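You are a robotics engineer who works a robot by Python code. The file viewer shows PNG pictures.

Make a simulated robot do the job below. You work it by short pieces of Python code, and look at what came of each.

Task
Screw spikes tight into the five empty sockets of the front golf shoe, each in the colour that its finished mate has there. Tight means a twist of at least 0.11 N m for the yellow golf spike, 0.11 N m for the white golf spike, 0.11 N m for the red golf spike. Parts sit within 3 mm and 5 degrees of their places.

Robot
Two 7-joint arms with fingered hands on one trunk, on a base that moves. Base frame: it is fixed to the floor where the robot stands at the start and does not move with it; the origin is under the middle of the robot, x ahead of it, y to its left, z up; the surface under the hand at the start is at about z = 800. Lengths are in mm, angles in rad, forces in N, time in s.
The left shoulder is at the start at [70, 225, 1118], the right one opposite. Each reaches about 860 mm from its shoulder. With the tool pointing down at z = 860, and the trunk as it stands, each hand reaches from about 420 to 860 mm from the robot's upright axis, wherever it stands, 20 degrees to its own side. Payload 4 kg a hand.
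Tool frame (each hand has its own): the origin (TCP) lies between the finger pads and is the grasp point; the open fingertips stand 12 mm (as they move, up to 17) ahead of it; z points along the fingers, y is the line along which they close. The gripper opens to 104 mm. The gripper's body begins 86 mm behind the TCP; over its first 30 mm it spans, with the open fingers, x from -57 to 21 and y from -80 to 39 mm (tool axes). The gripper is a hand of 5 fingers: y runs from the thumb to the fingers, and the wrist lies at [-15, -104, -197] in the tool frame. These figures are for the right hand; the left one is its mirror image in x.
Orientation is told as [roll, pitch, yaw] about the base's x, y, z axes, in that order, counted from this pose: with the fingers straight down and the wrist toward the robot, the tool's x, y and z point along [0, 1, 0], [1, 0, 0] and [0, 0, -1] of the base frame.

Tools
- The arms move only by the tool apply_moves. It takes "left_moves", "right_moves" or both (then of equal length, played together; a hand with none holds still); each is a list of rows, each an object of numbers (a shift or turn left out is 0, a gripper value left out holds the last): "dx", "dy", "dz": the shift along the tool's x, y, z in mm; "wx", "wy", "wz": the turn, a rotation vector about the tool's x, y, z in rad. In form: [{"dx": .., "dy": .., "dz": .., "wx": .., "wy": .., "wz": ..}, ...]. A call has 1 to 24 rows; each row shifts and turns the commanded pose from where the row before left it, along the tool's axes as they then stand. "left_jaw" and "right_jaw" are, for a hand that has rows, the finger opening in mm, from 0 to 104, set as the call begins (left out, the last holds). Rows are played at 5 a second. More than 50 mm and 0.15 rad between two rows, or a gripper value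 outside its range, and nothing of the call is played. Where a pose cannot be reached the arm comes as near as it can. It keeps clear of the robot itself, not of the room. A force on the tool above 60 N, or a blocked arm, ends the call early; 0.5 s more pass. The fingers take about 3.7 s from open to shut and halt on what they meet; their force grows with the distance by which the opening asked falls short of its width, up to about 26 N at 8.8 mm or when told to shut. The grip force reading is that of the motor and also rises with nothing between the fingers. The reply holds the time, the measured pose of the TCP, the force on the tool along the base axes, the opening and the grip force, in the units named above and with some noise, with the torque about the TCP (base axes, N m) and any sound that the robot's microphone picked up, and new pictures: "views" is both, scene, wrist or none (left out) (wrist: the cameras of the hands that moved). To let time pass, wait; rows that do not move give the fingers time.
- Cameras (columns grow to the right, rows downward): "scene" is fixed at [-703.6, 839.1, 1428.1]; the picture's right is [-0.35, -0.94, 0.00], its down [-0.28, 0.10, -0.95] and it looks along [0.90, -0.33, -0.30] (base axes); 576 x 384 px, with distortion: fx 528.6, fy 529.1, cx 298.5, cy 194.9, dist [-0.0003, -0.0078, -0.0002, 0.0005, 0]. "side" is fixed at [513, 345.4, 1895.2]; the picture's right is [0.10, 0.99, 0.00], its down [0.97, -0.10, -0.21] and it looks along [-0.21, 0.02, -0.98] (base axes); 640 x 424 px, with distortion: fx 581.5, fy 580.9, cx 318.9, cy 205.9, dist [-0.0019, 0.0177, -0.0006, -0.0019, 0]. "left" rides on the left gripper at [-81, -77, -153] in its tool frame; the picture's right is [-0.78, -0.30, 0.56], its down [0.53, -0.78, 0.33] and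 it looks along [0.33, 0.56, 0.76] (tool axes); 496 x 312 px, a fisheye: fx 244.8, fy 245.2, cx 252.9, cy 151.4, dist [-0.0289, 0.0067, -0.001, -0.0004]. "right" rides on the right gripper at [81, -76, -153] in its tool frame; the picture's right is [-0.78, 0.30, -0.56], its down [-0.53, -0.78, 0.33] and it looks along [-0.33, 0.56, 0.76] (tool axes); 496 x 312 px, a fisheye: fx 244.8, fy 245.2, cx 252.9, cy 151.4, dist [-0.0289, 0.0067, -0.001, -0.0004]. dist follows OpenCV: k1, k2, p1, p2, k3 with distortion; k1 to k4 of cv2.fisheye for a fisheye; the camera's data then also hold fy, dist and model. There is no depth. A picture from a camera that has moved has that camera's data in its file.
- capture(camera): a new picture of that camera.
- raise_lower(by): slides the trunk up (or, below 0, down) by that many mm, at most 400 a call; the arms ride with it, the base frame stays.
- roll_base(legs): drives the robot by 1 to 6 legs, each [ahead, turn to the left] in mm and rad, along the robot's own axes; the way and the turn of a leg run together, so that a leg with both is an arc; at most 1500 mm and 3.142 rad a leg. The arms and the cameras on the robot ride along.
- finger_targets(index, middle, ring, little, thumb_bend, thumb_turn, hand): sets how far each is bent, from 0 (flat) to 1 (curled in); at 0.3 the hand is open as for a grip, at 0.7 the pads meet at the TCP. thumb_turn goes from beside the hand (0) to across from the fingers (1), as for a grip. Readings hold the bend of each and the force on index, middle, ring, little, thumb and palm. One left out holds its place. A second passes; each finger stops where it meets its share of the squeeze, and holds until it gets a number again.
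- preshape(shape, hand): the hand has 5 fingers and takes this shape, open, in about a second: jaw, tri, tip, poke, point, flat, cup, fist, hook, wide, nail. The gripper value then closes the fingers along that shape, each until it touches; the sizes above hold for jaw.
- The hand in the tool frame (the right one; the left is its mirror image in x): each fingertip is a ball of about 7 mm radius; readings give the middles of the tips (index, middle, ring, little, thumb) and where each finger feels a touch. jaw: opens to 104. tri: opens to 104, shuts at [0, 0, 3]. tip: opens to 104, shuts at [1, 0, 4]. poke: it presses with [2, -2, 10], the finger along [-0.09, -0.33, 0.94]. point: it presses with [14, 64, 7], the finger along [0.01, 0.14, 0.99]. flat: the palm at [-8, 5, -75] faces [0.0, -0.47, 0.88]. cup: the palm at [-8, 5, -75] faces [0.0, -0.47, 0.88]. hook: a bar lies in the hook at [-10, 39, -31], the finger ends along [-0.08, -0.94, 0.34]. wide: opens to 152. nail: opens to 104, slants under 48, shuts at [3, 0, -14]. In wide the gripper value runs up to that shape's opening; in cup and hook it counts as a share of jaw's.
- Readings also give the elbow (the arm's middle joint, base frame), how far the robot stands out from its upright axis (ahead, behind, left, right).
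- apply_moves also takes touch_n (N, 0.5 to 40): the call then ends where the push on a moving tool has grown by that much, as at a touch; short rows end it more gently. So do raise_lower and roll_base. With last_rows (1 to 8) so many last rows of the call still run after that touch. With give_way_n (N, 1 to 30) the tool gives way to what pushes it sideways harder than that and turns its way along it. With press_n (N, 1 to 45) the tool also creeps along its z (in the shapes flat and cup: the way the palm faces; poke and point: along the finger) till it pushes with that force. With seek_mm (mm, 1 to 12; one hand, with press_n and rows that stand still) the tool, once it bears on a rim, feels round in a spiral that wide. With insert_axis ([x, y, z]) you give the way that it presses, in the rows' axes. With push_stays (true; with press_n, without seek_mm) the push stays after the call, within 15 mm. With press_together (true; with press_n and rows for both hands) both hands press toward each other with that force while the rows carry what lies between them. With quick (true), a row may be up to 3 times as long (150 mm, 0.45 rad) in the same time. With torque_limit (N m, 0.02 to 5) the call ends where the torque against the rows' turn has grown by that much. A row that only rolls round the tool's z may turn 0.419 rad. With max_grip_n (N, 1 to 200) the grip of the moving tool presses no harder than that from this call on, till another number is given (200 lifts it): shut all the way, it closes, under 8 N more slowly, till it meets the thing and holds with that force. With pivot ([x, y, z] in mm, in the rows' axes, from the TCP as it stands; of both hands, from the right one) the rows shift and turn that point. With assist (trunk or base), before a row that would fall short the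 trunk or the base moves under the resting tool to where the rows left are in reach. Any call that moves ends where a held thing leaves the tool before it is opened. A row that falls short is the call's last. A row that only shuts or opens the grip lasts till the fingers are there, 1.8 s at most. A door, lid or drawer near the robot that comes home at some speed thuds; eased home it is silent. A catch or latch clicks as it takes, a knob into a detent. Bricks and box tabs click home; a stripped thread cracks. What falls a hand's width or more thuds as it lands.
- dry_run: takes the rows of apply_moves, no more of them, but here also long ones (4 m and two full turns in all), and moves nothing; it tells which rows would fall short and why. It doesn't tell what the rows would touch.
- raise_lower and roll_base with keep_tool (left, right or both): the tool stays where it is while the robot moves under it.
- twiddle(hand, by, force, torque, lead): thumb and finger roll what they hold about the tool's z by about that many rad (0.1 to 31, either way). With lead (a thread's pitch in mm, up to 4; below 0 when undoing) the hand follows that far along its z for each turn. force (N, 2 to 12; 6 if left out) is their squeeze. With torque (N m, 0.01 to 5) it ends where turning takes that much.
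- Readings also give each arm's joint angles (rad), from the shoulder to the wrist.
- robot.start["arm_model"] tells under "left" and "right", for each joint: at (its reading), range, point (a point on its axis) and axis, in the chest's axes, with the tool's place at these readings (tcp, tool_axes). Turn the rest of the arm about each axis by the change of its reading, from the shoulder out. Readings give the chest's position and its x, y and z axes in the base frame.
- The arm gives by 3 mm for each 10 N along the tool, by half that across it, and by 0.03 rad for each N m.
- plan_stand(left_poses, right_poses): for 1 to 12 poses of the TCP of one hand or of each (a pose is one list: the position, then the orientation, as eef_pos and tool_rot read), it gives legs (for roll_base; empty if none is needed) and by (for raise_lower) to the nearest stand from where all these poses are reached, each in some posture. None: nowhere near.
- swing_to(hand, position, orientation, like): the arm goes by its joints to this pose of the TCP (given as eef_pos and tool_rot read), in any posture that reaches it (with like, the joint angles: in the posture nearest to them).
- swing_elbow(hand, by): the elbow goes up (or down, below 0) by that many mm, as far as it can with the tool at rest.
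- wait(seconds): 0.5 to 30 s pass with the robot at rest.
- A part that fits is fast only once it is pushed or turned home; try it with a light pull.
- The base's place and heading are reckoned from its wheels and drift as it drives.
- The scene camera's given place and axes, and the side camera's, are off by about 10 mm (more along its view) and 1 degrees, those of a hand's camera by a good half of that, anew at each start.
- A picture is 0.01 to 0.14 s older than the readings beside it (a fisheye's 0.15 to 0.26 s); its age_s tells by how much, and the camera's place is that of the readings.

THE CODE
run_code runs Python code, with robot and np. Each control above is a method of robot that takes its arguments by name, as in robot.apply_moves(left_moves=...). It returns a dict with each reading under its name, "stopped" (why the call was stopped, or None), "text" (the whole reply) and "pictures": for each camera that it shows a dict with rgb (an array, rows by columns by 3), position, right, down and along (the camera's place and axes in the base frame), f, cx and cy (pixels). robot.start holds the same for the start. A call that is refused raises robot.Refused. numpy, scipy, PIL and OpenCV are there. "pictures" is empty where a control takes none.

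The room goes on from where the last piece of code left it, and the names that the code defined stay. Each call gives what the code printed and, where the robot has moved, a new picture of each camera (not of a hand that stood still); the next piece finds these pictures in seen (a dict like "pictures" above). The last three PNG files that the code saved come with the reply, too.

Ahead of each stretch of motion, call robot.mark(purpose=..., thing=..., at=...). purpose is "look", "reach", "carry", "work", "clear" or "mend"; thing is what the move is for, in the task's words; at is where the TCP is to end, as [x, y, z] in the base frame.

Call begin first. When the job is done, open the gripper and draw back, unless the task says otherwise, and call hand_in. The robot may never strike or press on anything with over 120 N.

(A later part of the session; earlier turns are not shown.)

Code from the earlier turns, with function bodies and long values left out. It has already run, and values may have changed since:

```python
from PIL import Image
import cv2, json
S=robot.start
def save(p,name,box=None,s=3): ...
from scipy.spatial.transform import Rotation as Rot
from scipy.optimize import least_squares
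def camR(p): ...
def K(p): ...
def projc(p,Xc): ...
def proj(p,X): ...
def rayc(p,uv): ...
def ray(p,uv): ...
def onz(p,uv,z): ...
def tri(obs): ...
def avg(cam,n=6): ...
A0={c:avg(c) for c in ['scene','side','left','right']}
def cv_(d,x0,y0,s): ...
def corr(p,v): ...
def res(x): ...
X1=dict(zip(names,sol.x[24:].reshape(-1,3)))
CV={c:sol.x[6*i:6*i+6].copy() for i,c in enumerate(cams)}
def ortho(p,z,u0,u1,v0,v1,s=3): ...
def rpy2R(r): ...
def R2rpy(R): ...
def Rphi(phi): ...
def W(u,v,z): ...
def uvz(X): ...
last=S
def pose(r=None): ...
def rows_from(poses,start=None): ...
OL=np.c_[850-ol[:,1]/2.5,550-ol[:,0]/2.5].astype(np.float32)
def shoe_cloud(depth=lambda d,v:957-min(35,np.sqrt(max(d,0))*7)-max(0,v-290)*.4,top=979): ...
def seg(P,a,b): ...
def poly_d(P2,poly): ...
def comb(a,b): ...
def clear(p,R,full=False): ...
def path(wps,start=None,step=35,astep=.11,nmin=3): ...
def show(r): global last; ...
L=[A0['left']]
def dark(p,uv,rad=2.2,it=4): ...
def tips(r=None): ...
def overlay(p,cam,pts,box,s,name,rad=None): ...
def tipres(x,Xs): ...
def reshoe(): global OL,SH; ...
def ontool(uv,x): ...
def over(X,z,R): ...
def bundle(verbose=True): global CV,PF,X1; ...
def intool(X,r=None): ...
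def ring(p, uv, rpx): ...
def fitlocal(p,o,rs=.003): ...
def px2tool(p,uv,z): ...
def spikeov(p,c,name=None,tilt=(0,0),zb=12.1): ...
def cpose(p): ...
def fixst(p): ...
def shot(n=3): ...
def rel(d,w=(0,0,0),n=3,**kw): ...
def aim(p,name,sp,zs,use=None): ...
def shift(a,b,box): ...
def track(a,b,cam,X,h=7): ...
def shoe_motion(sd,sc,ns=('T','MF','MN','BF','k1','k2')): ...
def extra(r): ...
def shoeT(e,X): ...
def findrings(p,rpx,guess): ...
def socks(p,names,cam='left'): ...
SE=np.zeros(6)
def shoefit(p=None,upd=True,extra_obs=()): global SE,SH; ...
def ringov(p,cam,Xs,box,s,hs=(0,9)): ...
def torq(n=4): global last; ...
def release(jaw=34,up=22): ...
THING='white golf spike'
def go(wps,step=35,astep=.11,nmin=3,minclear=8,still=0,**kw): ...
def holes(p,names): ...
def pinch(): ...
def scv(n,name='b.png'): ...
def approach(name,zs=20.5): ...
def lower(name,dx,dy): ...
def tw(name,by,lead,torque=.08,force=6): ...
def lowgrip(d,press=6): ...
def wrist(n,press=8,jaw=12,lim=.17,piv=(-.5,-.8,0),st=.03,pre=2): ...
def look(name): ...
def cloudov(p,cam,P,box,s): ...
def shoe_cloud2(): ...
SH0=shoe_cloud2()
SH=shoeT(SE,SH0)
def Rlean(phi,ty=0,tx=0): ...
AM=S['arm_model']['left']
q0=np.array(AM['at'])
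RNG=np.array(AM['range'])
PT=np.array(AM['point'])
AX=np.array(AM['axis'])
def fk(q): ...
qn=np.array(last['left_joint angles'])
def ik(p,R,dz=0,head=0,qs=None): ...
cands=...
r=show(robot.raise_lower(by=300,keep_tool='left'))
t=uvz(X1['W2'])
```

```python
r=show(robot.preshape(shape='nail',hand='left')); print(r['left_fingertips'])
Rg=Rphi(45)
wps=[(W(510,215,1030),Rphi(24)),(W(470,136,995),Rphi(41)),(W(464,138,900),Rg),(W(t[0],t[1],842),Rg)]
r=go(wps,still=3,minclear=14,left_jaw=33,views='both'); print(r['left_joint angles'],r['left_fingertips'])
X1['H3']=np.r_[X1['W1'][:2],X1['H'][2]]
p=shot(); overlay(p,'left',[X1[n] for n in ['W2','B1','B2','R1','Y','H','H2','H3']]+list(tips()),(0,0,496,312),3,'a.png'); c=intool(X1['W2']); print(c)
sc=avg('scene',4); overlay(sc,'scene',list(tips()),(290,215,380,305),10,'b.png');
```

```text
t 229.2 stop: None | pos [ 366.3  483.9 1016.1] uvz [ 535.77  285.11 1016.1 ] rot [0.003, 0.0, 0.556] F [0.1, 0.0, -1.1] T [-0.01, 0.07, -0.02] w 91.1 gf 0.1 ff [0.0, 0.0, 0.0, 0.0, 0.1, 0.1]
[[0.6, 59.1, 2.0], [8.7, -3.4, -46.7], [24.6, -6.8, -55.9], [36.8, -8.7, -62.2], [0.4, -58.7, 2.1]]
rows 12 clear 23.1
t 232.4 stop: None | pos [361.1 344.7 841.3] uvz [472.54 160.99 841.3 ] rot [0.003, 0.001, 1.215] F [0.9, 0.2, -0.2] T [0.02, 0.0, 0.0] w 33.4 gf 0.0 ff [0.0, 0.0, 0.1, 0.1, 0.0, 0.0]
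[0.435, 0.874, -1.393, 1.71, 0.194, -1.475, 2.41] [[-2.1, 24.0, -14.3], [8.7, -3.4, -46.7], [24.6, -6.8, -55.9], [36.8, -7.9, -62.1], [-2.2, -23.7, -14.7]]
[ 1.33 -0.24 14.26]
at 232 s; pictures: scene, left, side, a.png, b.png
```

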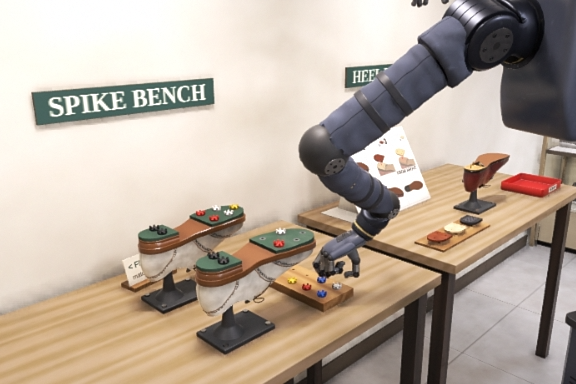

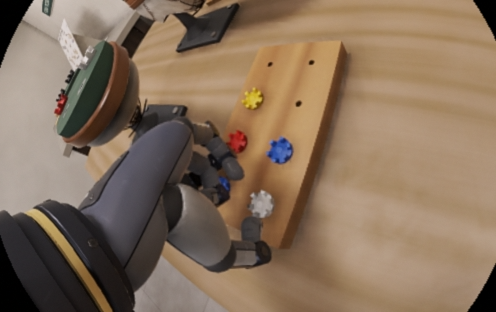

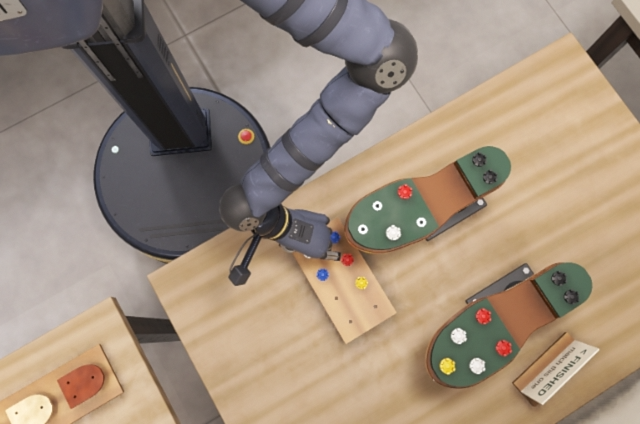

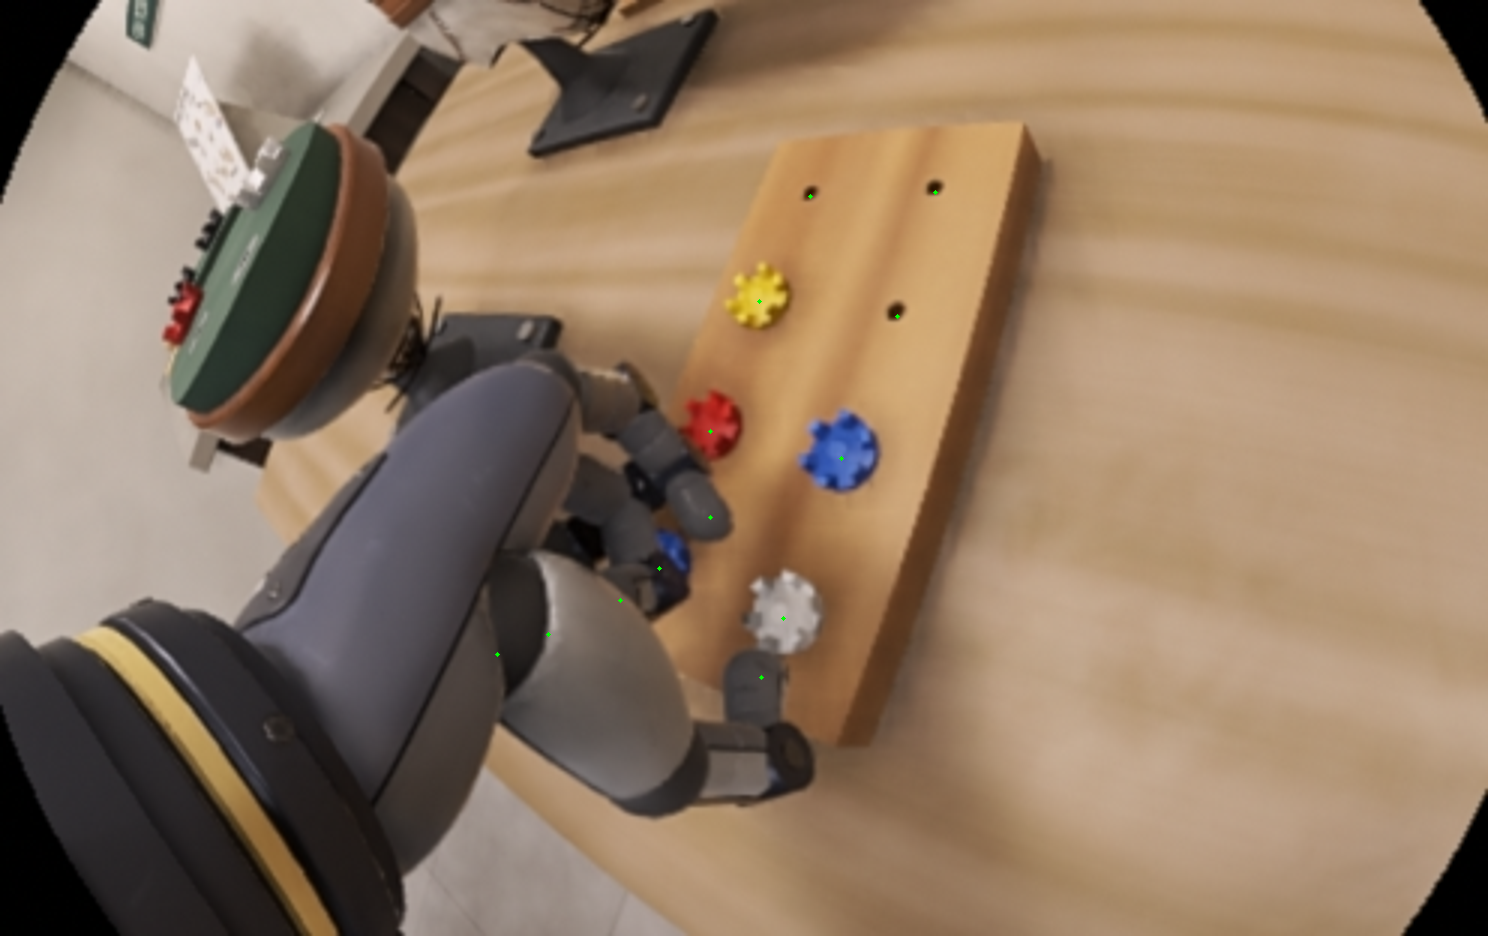

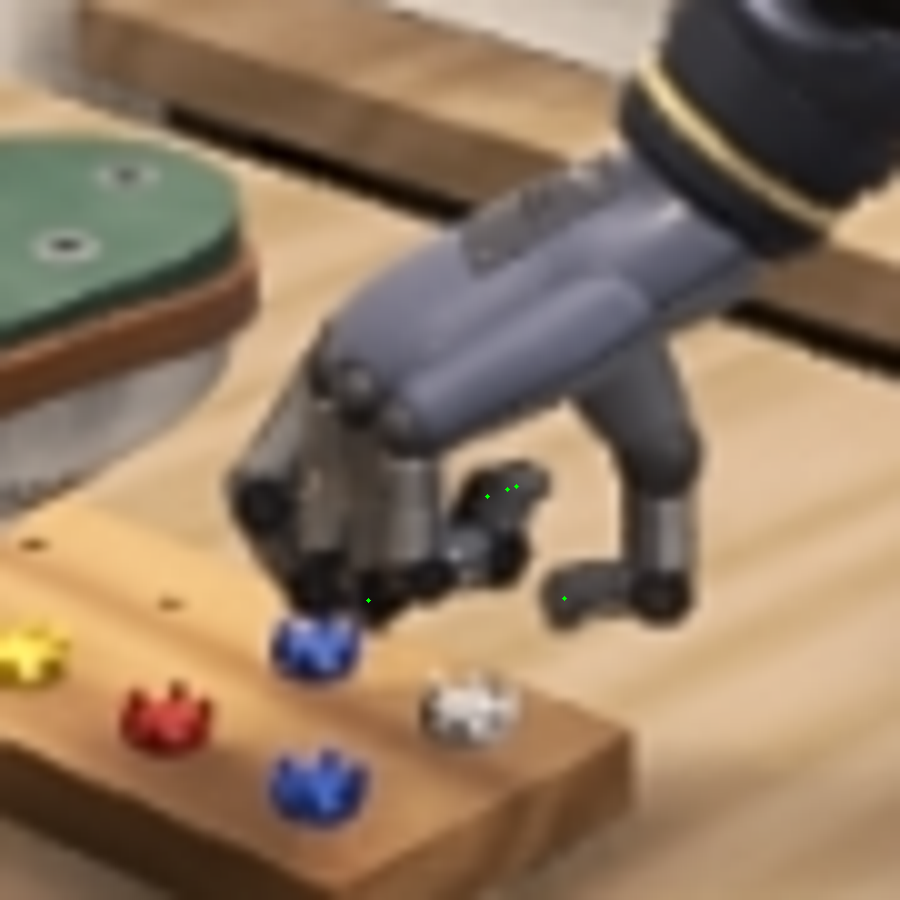

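```python
def spikeov(p,c,name=None,zb=None):
    zb=ZB if zb is None else zb
    q=corr(p,CV['left']); t0,Rt=pose(p['st']); s=14
    box=(235,178,285,228) if zb>6 else (221,171,271,221)
    im=np.array(Image.fromarray(p['rgb']).crop(box).resize((50*s,50*s),Image.BICUBIC)); im=(255*(im/255.)**.7).astype(np.uint8)
    a=np.linspace(0,2*np.pi,60)
    for z in(zb,zb-9):
        P=np.c_[11*np.cos(a)+c[0],11*np.sin(a)+c[1],0*a+z]
        for uv in (proj(q,t0+P@Rt.T)+.5-box[:2])*s: cv2.circle(im,tuple(int(round(x)) for x in uv),1,(0,255,0) if z==zb else (0,255,255),-1)
    if name: Image.fromarray(im).save(name)
    return im
ZB=-7.3
p=L[-1]; o=holes(p,['H','H2','H3']); o.update(cv_(dict(W2=(785,613),B2=(840,451)),0,0,3)); f=fitlocal(p,o,.002); c=f(X1['W2']); print(c,intool(X1['W2']))
d=(c*.7+intool(X1['W2'])*.3)-[-2.4,.1,0]
r=show(robot.apply_moves(left_moves=[dict(dx=d[0]*.6,dy=d[1]*.6,dz=8),dict(dx=d[0]*.4,dy=d[1]*.4,dz=8),dict(dz=5),dict(dz=2)]+[dict(dz=.7)]*9,touch_n=1.7)); extra(r)
p=shot(); o=holes(p,['H','H2','H3']); f=fitlocal(p,o,.002); c=f(X1['W2']); print(c,intool(X1['W2']))
spikeov(p,c,'a.png',zb=c[2]+5.05); sc=avg('scene',4); overlay(sc,'scene',list(tips()),(300,250,370,310),12,'b.png');
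```

```text
local e [1.26 0.98 0.52] [ 0.19 -0.76  0.93] cost 2.6 ['H', 'H2', 'H3', 'W2', 'B2']
[ 0.64  0.54 13.84] [ 1.33 -0.24 14.26]
t 235.7 stop: stopped in row 13 (left hand): the force on the tool changed by as much as was asked; the commanded pose now lies on the row's line, as far along as the tool got | pos [357.8 347.2 815.2] uvz [470.6  164.64 815.2 ] rot [0.001, 0.001, 1.215] F [0.2, -0.6, 0.6] T [0.02, 0.0, 0.04] w 33.4 gf 0.0 ff [1.2, 0.0, 0.0, 0.0, 0.0, 0.1]
  > left joints allow a turn about the tool's z of: [6.283, -2.967]
  > stopped in row 13 (left hand): the force on the tool changed by as much as was asked; the commanded pose now lies on the row's line, as far along as the tool got
   [-1.6, 23.1, -14.2] [-2.2, -23.7, -14.7] [[-6.2, 19.5, -7.0], None, None, None, None]
local e [0.45 0.11 0.86] [-0.02 -0.52  0.16] cost 1.0 ['H', 'H2', 'H3']
[ -3.26   1.06 -12.82] [ -2.58  -1.46 -11.85]
at 236 s; pictures: scene, left, side, a.png, b.png
```

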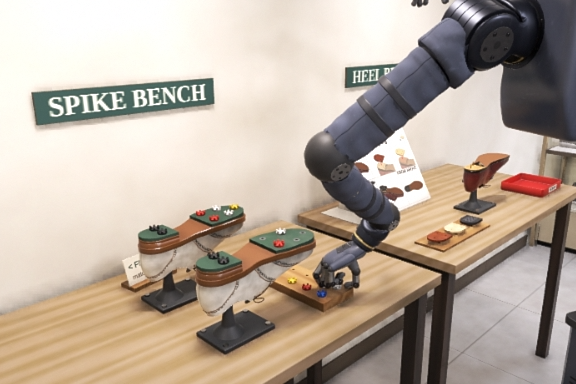

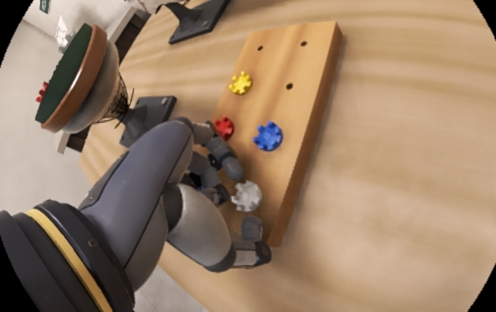

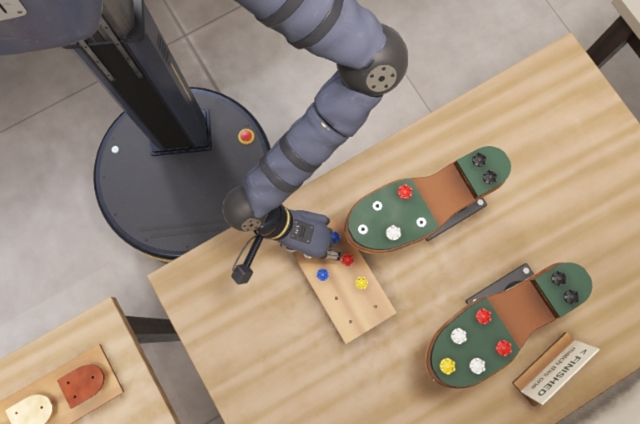

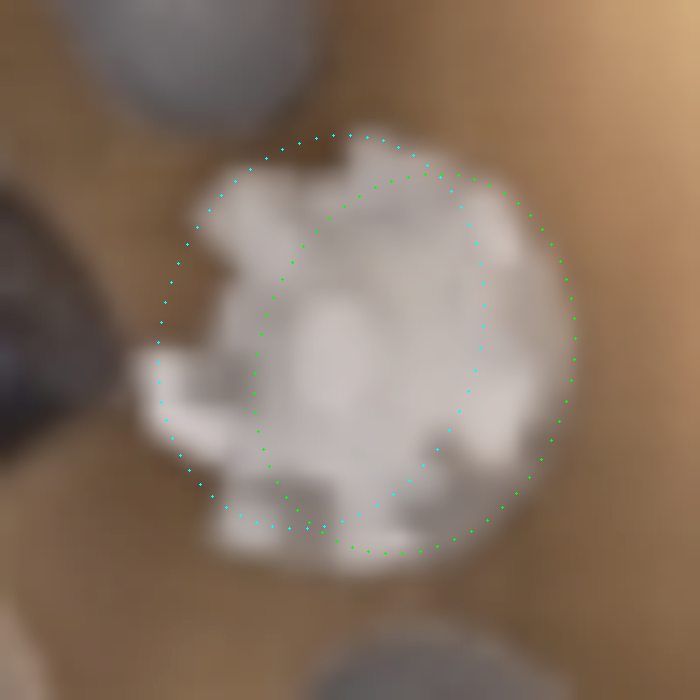

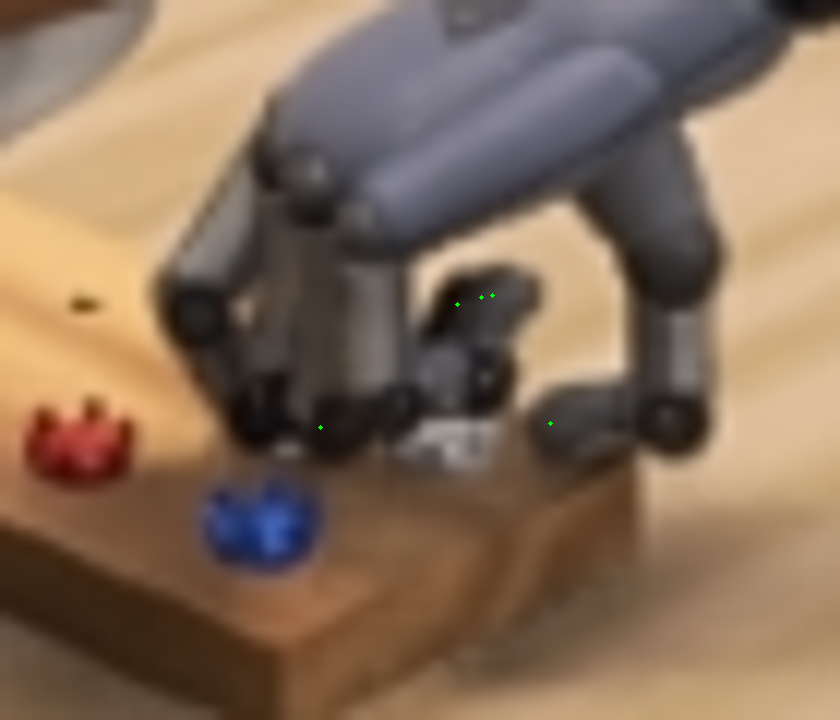

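```python
def pinch(dx=0,dy=0,dz=-.5):
    r=show(robot.apply_moves(left_moves=[dict(dx=dx,dy=dy,dz=dz)]+[{}]*5,left_jaw=0,max_grip_n=8)); extra(r); return r
r=pinch(); pg=shot(); sp=(-2.8,.3)
Image.fromarray(np.hstack([spikeov(L[-2],sp),spikeov(L[-1],sp)])).save('a.png')
```

```text
t 237.9 stop: None | pos [357.9 347.4 815.5] uvz [470.77 164.78 815.5 ] rot [0.003, 0.001, 1.215] F [0.3, 0.7, 1.0] T [0.0, -0.02, -0.03] w 17.0 gf 8.0 ff [9.7, 0.0, 0.0, 0.1, 8.2, 0.1]
  > left joints allow a turn about the tool's z of: [6.283, -2.967]
   [-3.0, 15.5, -14.2] [-2.8, -16.4, -15.3] [[-1.7, 11.0, -11.0], None, None, None, [-3.0, -11.7, -13.0]]
at 238 s; pictures: scene, left, side, a.png
```

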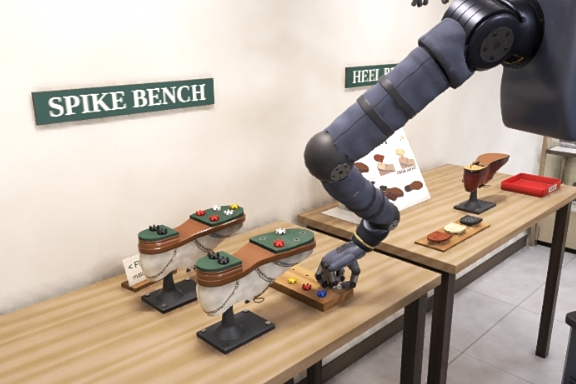

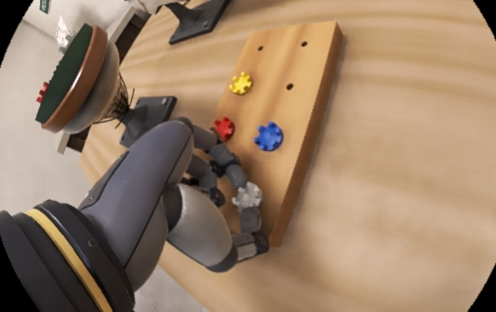

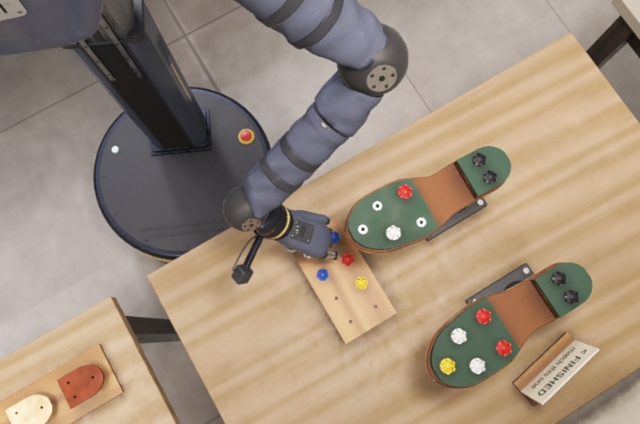

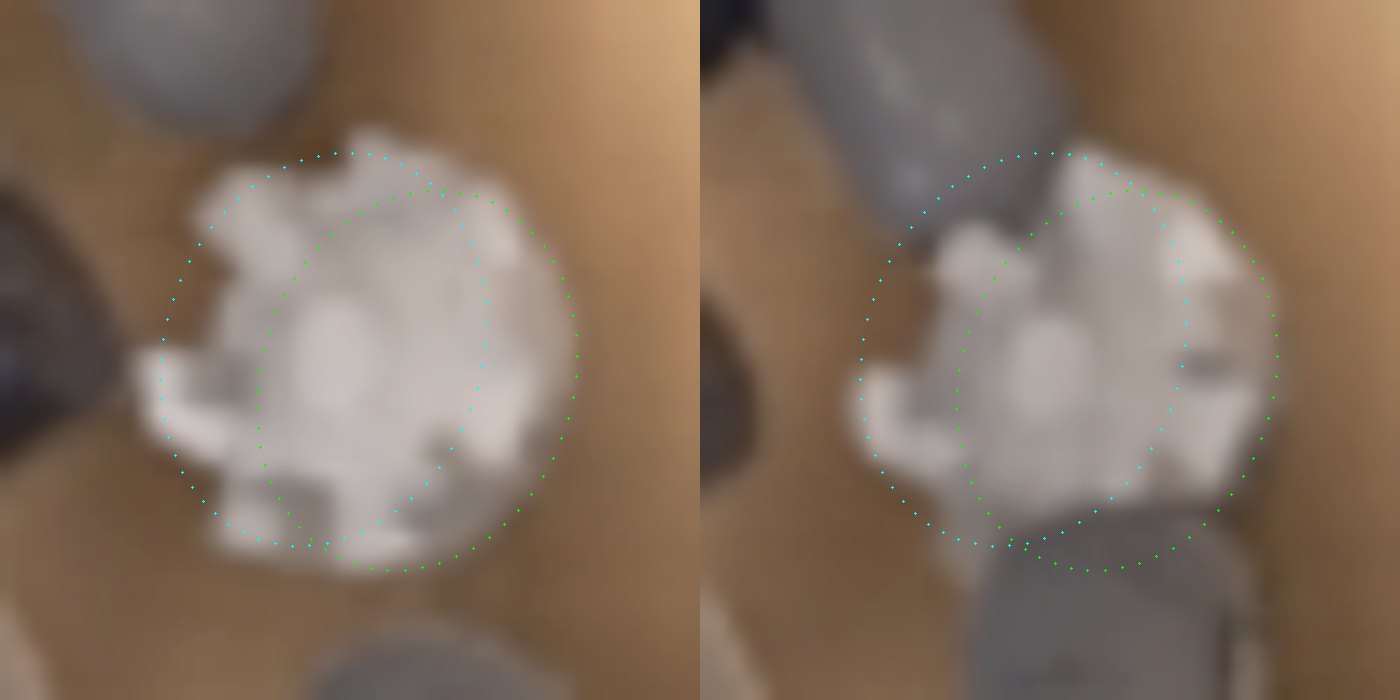

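```python
PROF=np.array([(-70,-100),(-36,-136),(-24,-131),(-3,-119),(21,-103),(41,-85),(64,-45),(48,-17),(28,-7),(-58,-7)],float)
robot.mark(purpose='carry',thing=THING,at=[float(x) for x in np.round(X1['MN']+[0,0,-4])])
p0,Rc=pose()
r=go([(p0+[0,0,14],Rc)],step=7); extra(r)
assert r['stopped'] is None and r['left_gripper_width']>14
Rs=Rphi(45); sp=(-2.9,-.3)
r=go([(W(465,138,885),Rs),(W(468,134,975),Rs),(W(476,210,1014),Rs),(np.r_[X1['MN'][:2],996]-Rs@[sp[0],sp[1],0],Rs)],still=3,minclear=8,views='both'); extra(r)
p=shot(); d,w=aim(p,'MN',sp,ZB+8.2)
Image.fromarray(np.hstack([spikeov(pg,sp),spikeov(p,sp)])).save('a.png'); scv('MN')
```

```text
rows 4 clear 34.2
t 239.0 stop: None | pos [357.  346.8 828.5] uvz [469.7  164.62 828.5 ] rot [0.002, -0.001, 1.218] F [0.9, 0.1, 0.0] T [-0.04, 0.02, -0.02] w 16.6 gf 7.5 ff [7.9, 0.1, 0.0, 0.0, 7.9, 0.1]
  > left joints allow a turn about the tool's z of: [6.283, -2.967]
   [-3.0, 14.8, -12.5] [-2.8, -16.4, -15.3] [[-1.6, 10.8, -10.4], None, None, None, [-2.2, -11.4, -13.5]]
rows 11 clear 12.9
t 241.9 stop: None | pos [314.9 466.1 995.5] uvz [481.65 290.56 995.5 ] rot [0.002, 0.002, 1.223] F [-0.4, -0.7, 1.2] T [0.02, -0.03, -0.01] w 16.0 gf 8.1 ff [8.2, 0.0, 0.0, 0.1, 8.3, 0.0]
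  > left joints allow a turn about the tool's z of: [1.396, -1.222]
   [-4.1, 14.8, -13.0] [-2.1, -17.3, -15.5] [[-3.1, 10.2, -11.8], None, None, None, [-2.1, -11.8, -13.0]]
local e [ 1.64 -1.76 -0.19] [ 0.33 -0.03  0.5 ] cost 2.2 ['T', 'BF']
socket in tool [-3.83 -1.63 12.73] tilt mrad [-2.05  0.98  0.  ] move [-0.93 -1.33 11.83]
at 242 s; pictures: scene, left, side, a.png, b.png
```

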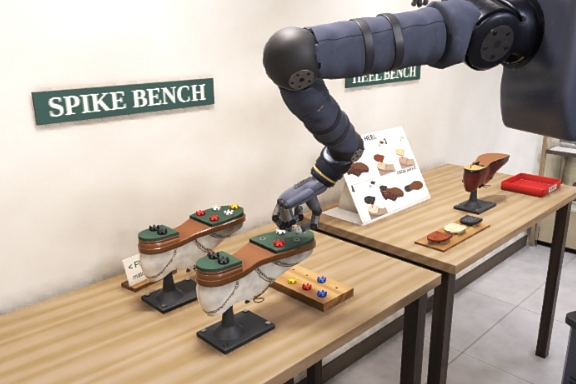

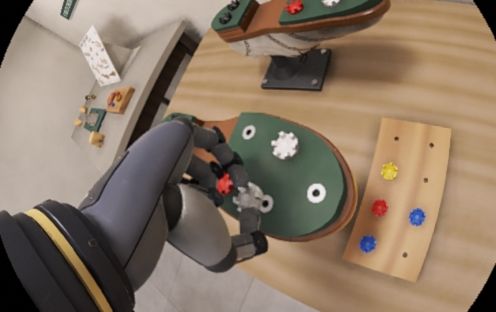

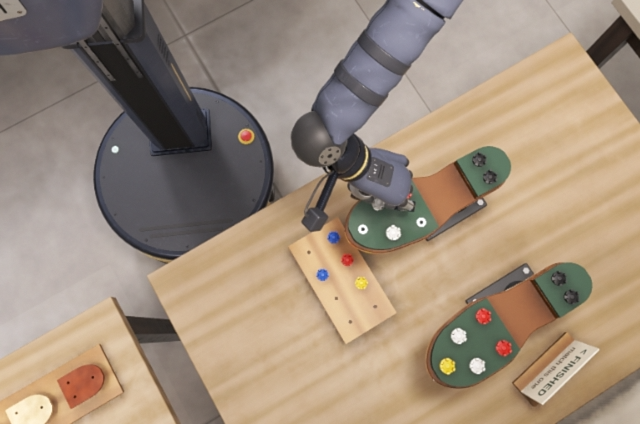

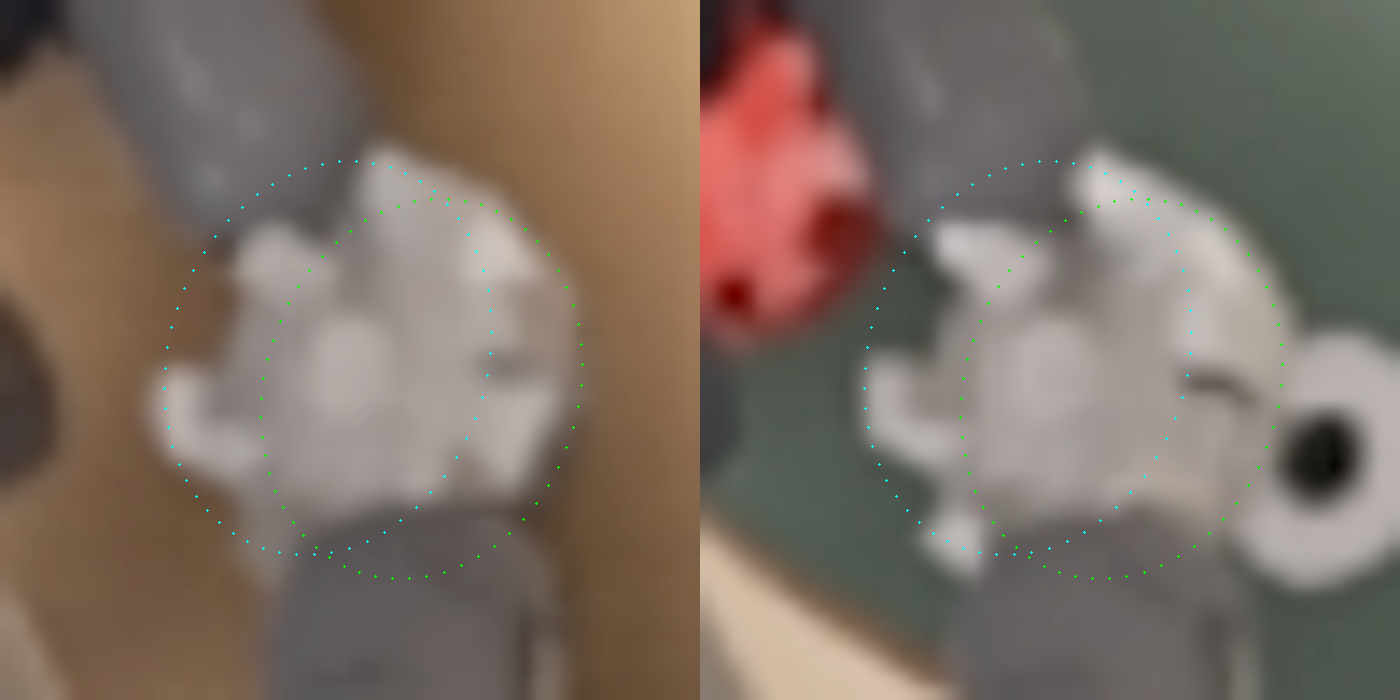

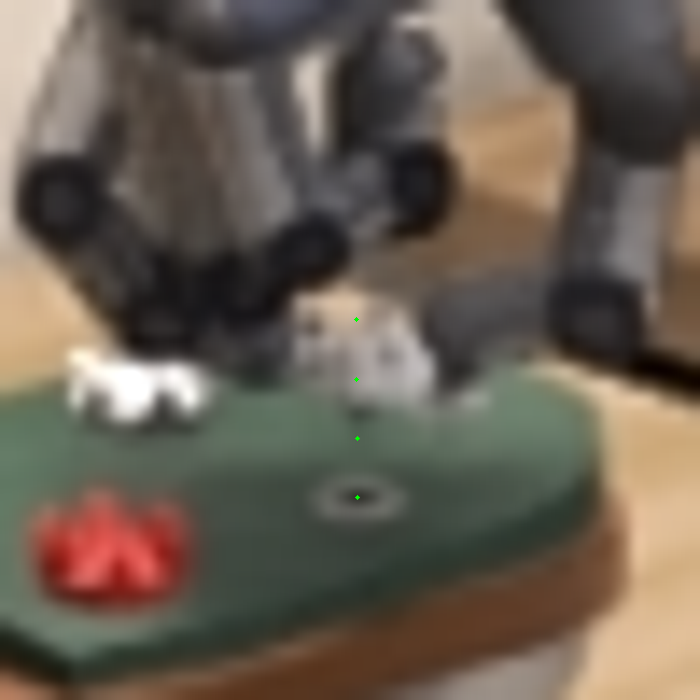

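```python
p=L[-1]; o=socks(p,['T','BF']); o['MN']=dark(p,(264.9,203.1),5); print(o); f=fitlocal(p,o,.003); print(f(X1['MN']),intool(X1['MN']))
sp=(-3.3,-.8)
d,w=approach('MN',ZB+8.2); spikeov(L[-1],sp,'a.png'); scv('MN'); print(intool(X1['MN']))
```

```text
{'T': array([315.89, 192.69]), 'BF': array([248.38, 131.85]), 'MN': array([264.84, 203.26])}
local e [ 1.64 -1.71 -0.28] [0.8  0.07 0.57] cost 2.2 ['T', 'BF', 'MN']
[-3.81 -1.57 12.82] [-2.73 -0.17 12.27]
local e [ 1.64 -1.76 -0.19] [ 0.33 -0.03  0.5 ] cost 2.2 ['T', 'BF']
socket in tool [-3.83 -1.63 12.73] tilt mrad [-2.05  0.98  0.  ] move [-0.53 -0.83 11.83]
t 243.2 stop: None | pos [315.1 464.9 983.6] uvz [481.33 289.39 983.6 ] rot [0.002, 0.002, 1.223] F [-0.2, 0.0, -0.4] T [0.03, 0.0, 0.02] w 16.0 gf 7.9 ff [8.3, 0.1, 0.0, 0.0, 8.4, 0.0]
local e [ 1.06 -1.5   0.18] [ 0.6  -0.    1.57] cost 2.0 ['T', 'BF']
socket in tool [-2.89  0.1   0.38] tilt mrad [-2.65 -0.76  0.  ] move [ 0.42  0.89 -0.52]
[-2.11  0.87  0.37]
at 243 s; pictures: scene, left, side, a.png, b.png
```

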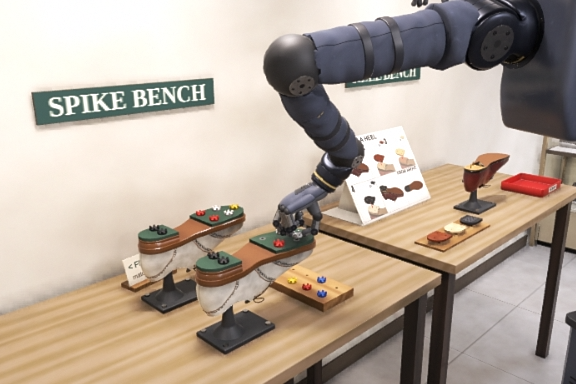

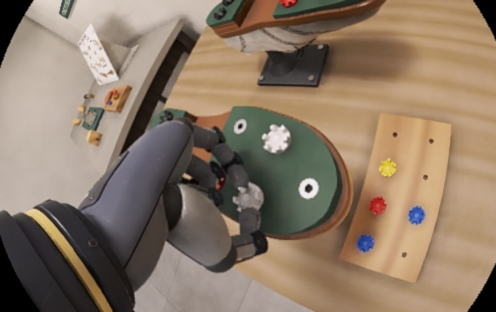

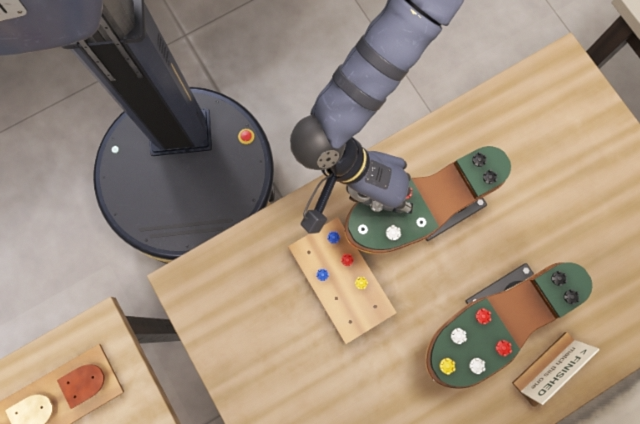

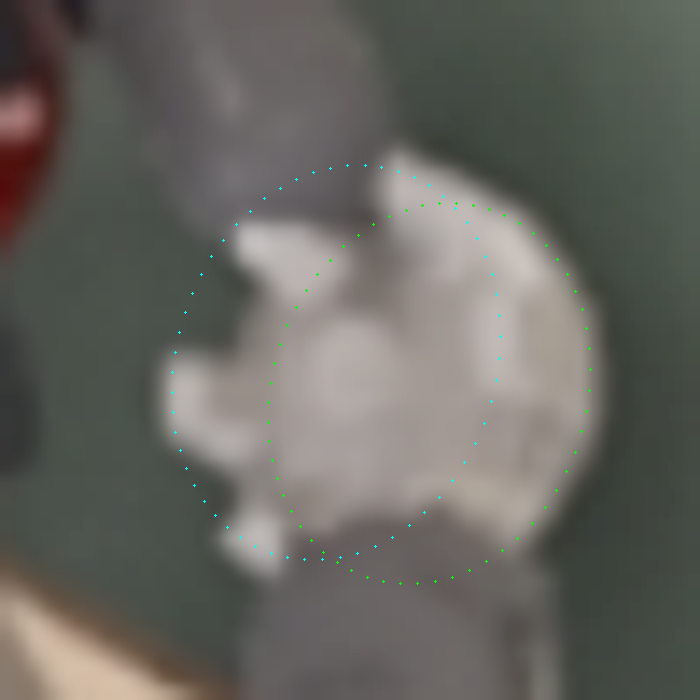

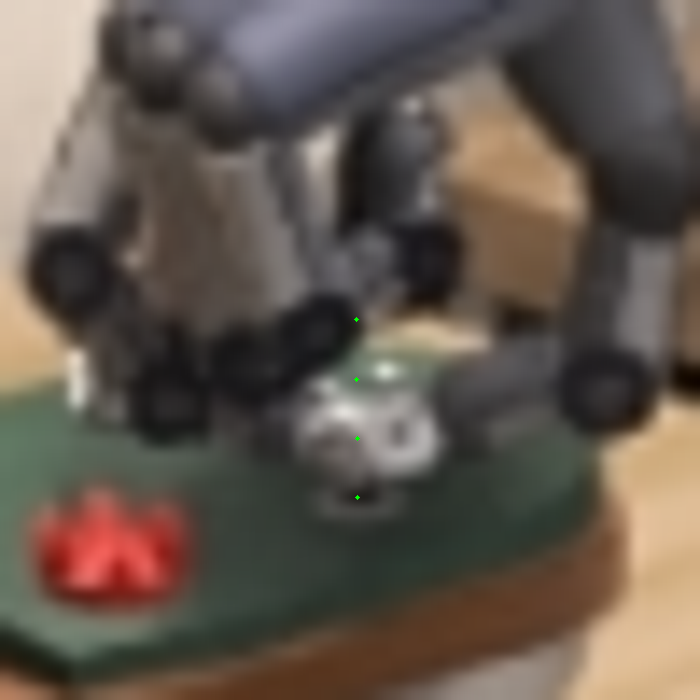

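```python
def lower(name,dx,dy,n=8):
    r=show(robot.apply_moves(left_moves=[dict(dx=dx,dy=dy,dz=.5)]+[dict(dz=.75)]*n,touch_n=1.8)); extra(r)
    p=shot(); return aim(p,name,sp,ZB)
d,w=lower('MN',.3,1.15); Image.fromarray(np.hstack([spikeov(L[-2],sp),spikeov(L[-1],sp)])).save('a.png'); scv('MN')
```

```text
t 245.4 stop: stopped in row 8 (left hand): the force on the tool changed by as much as was asked; the commanded pose now lies on the row's line, as far along as the tool got | pos [315.3 466.9 979. ] uvz [482.35 291.12 979.  ] rot [0.002, 0.002, 1.223] F [1.2, 2.0, -0.6] T [0.06, -0.02, -0.01] w 15.5 gf 7.6 ff [9.5, 0.1, 0.0, 0.0, 7.3, 0.1]
  > left joints allow a turn about the tool's z of: [1.396, -1.396]
  > stopped in row 8 (left hand): the force on the tool changed by as much as was asked; the commanded pose now lies on the row's line, as far along as the tool got
   [-2.8, 15.1, -12.6] [-3.8, -17.3, -14.6] [[-1.5, 10.2, -10.8], None, None, None, [-3.1, -12.2, -13.7]]
local e [ 0.19 -1.58  0.26] [ 0.62 -0.01  1.41] cost 1.6 ['T', 'BF']
socket in tool [-3.88 -1.47 -4.39] tilt mrad [-3.63 -0.47  0.  ] move [-0.58 -0.65  2.91]
at 245 s; pictures: scene, left, side, a.png, b.png
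```

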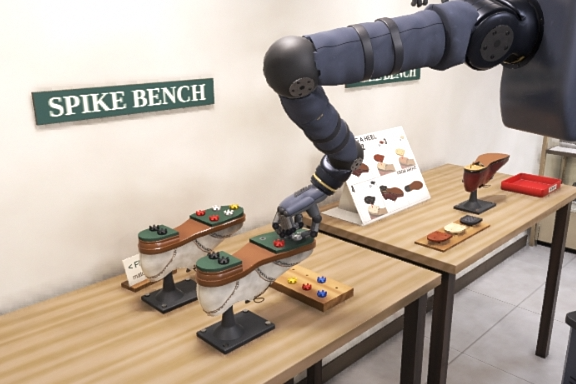

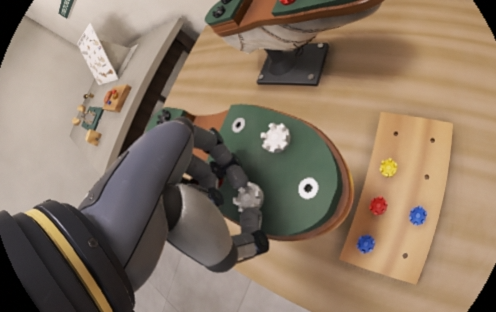

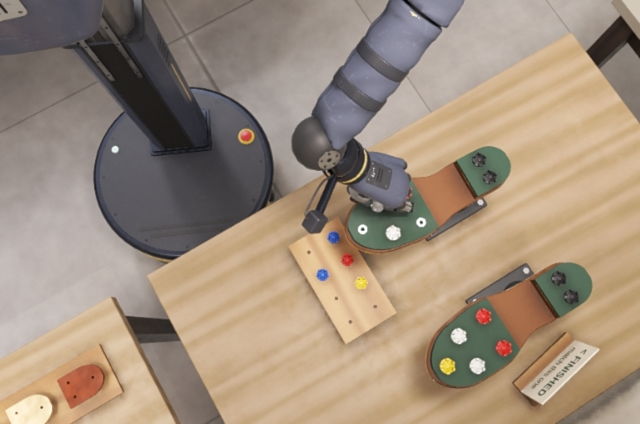

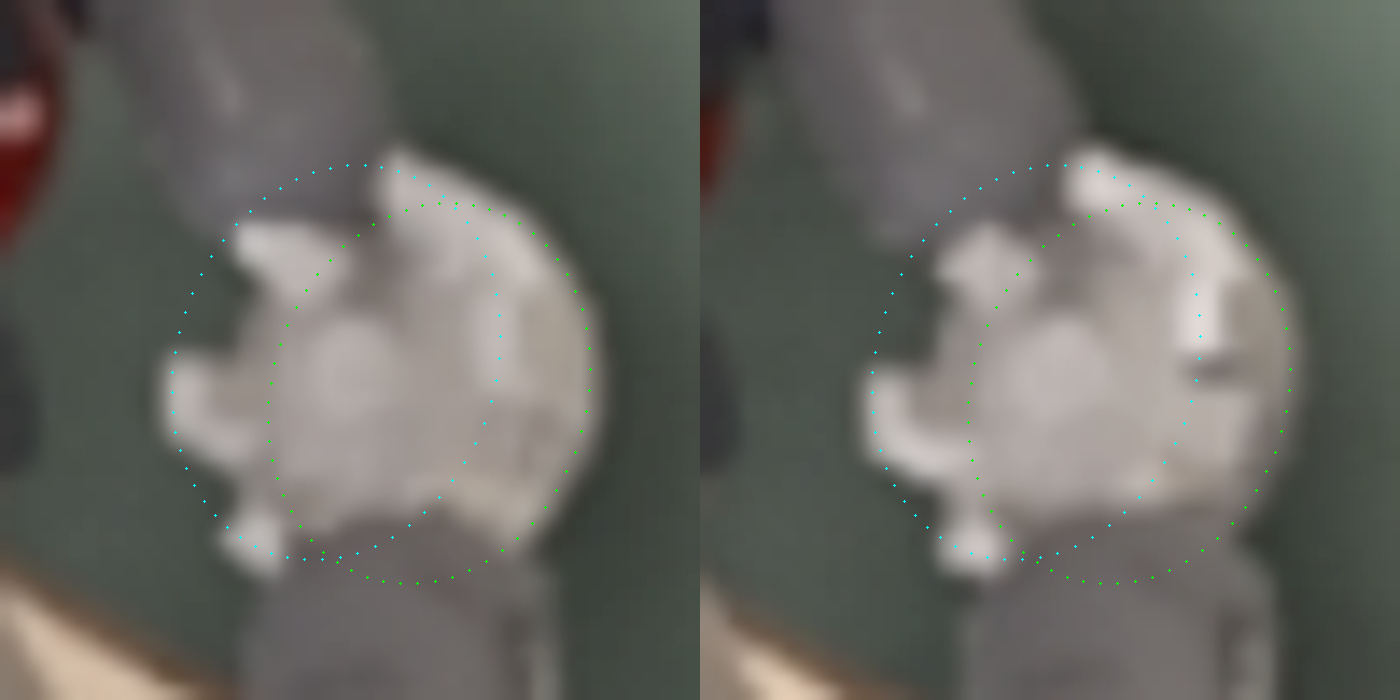

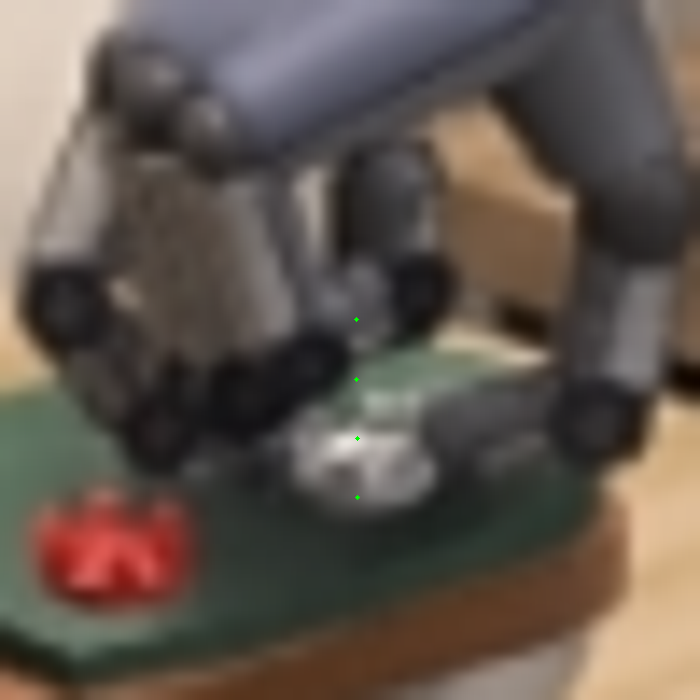

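```python
robot.mark(purpose='work',thing=THING,at=[float(x) for x in np.round(X1['MN']+[0,0,-6])])
d=tw('MN',7.6,1.1)
```

```text
t 275.6 stop: None | pos [314.5 466.5 978.8] uvz [481.45 291.09 978.8 ] rot [0.002, 0.002, 1.223] F [1.2, 0.3, 0.1] T [0.0, 0.01, -0.01] w 24.7 gf 0.2 ff [0.0, 0.1, 0.0, 0.0, 0.0, 0.1]
  > fingers rolled: 7.61
  > strokes: 15
   [-4.0, 19.5, -13.5] [-1.9, -20.2, -15.4] None
shoe duvz [-0.13  0.77 -0.3 ] rot uvz deg [ 0.65 -0.36 -3.  ] cost 3.2 ['T', 'BF', 'k1', 'k1', 'k2', 'k2'] ['T', 'BF']
local e [ 0.83 -0.95 -0.23] [0.29 0.02 1.33] cost 1.0 ['T', 'BF']
socket in tool [-3.57  0.35 -2.42] tilt mrad [-2.69 -0.43  0.  ] move [-3.57  0.35 -2.42]
at 276 s; pictures: scene, left, side, a.png, b.png
```

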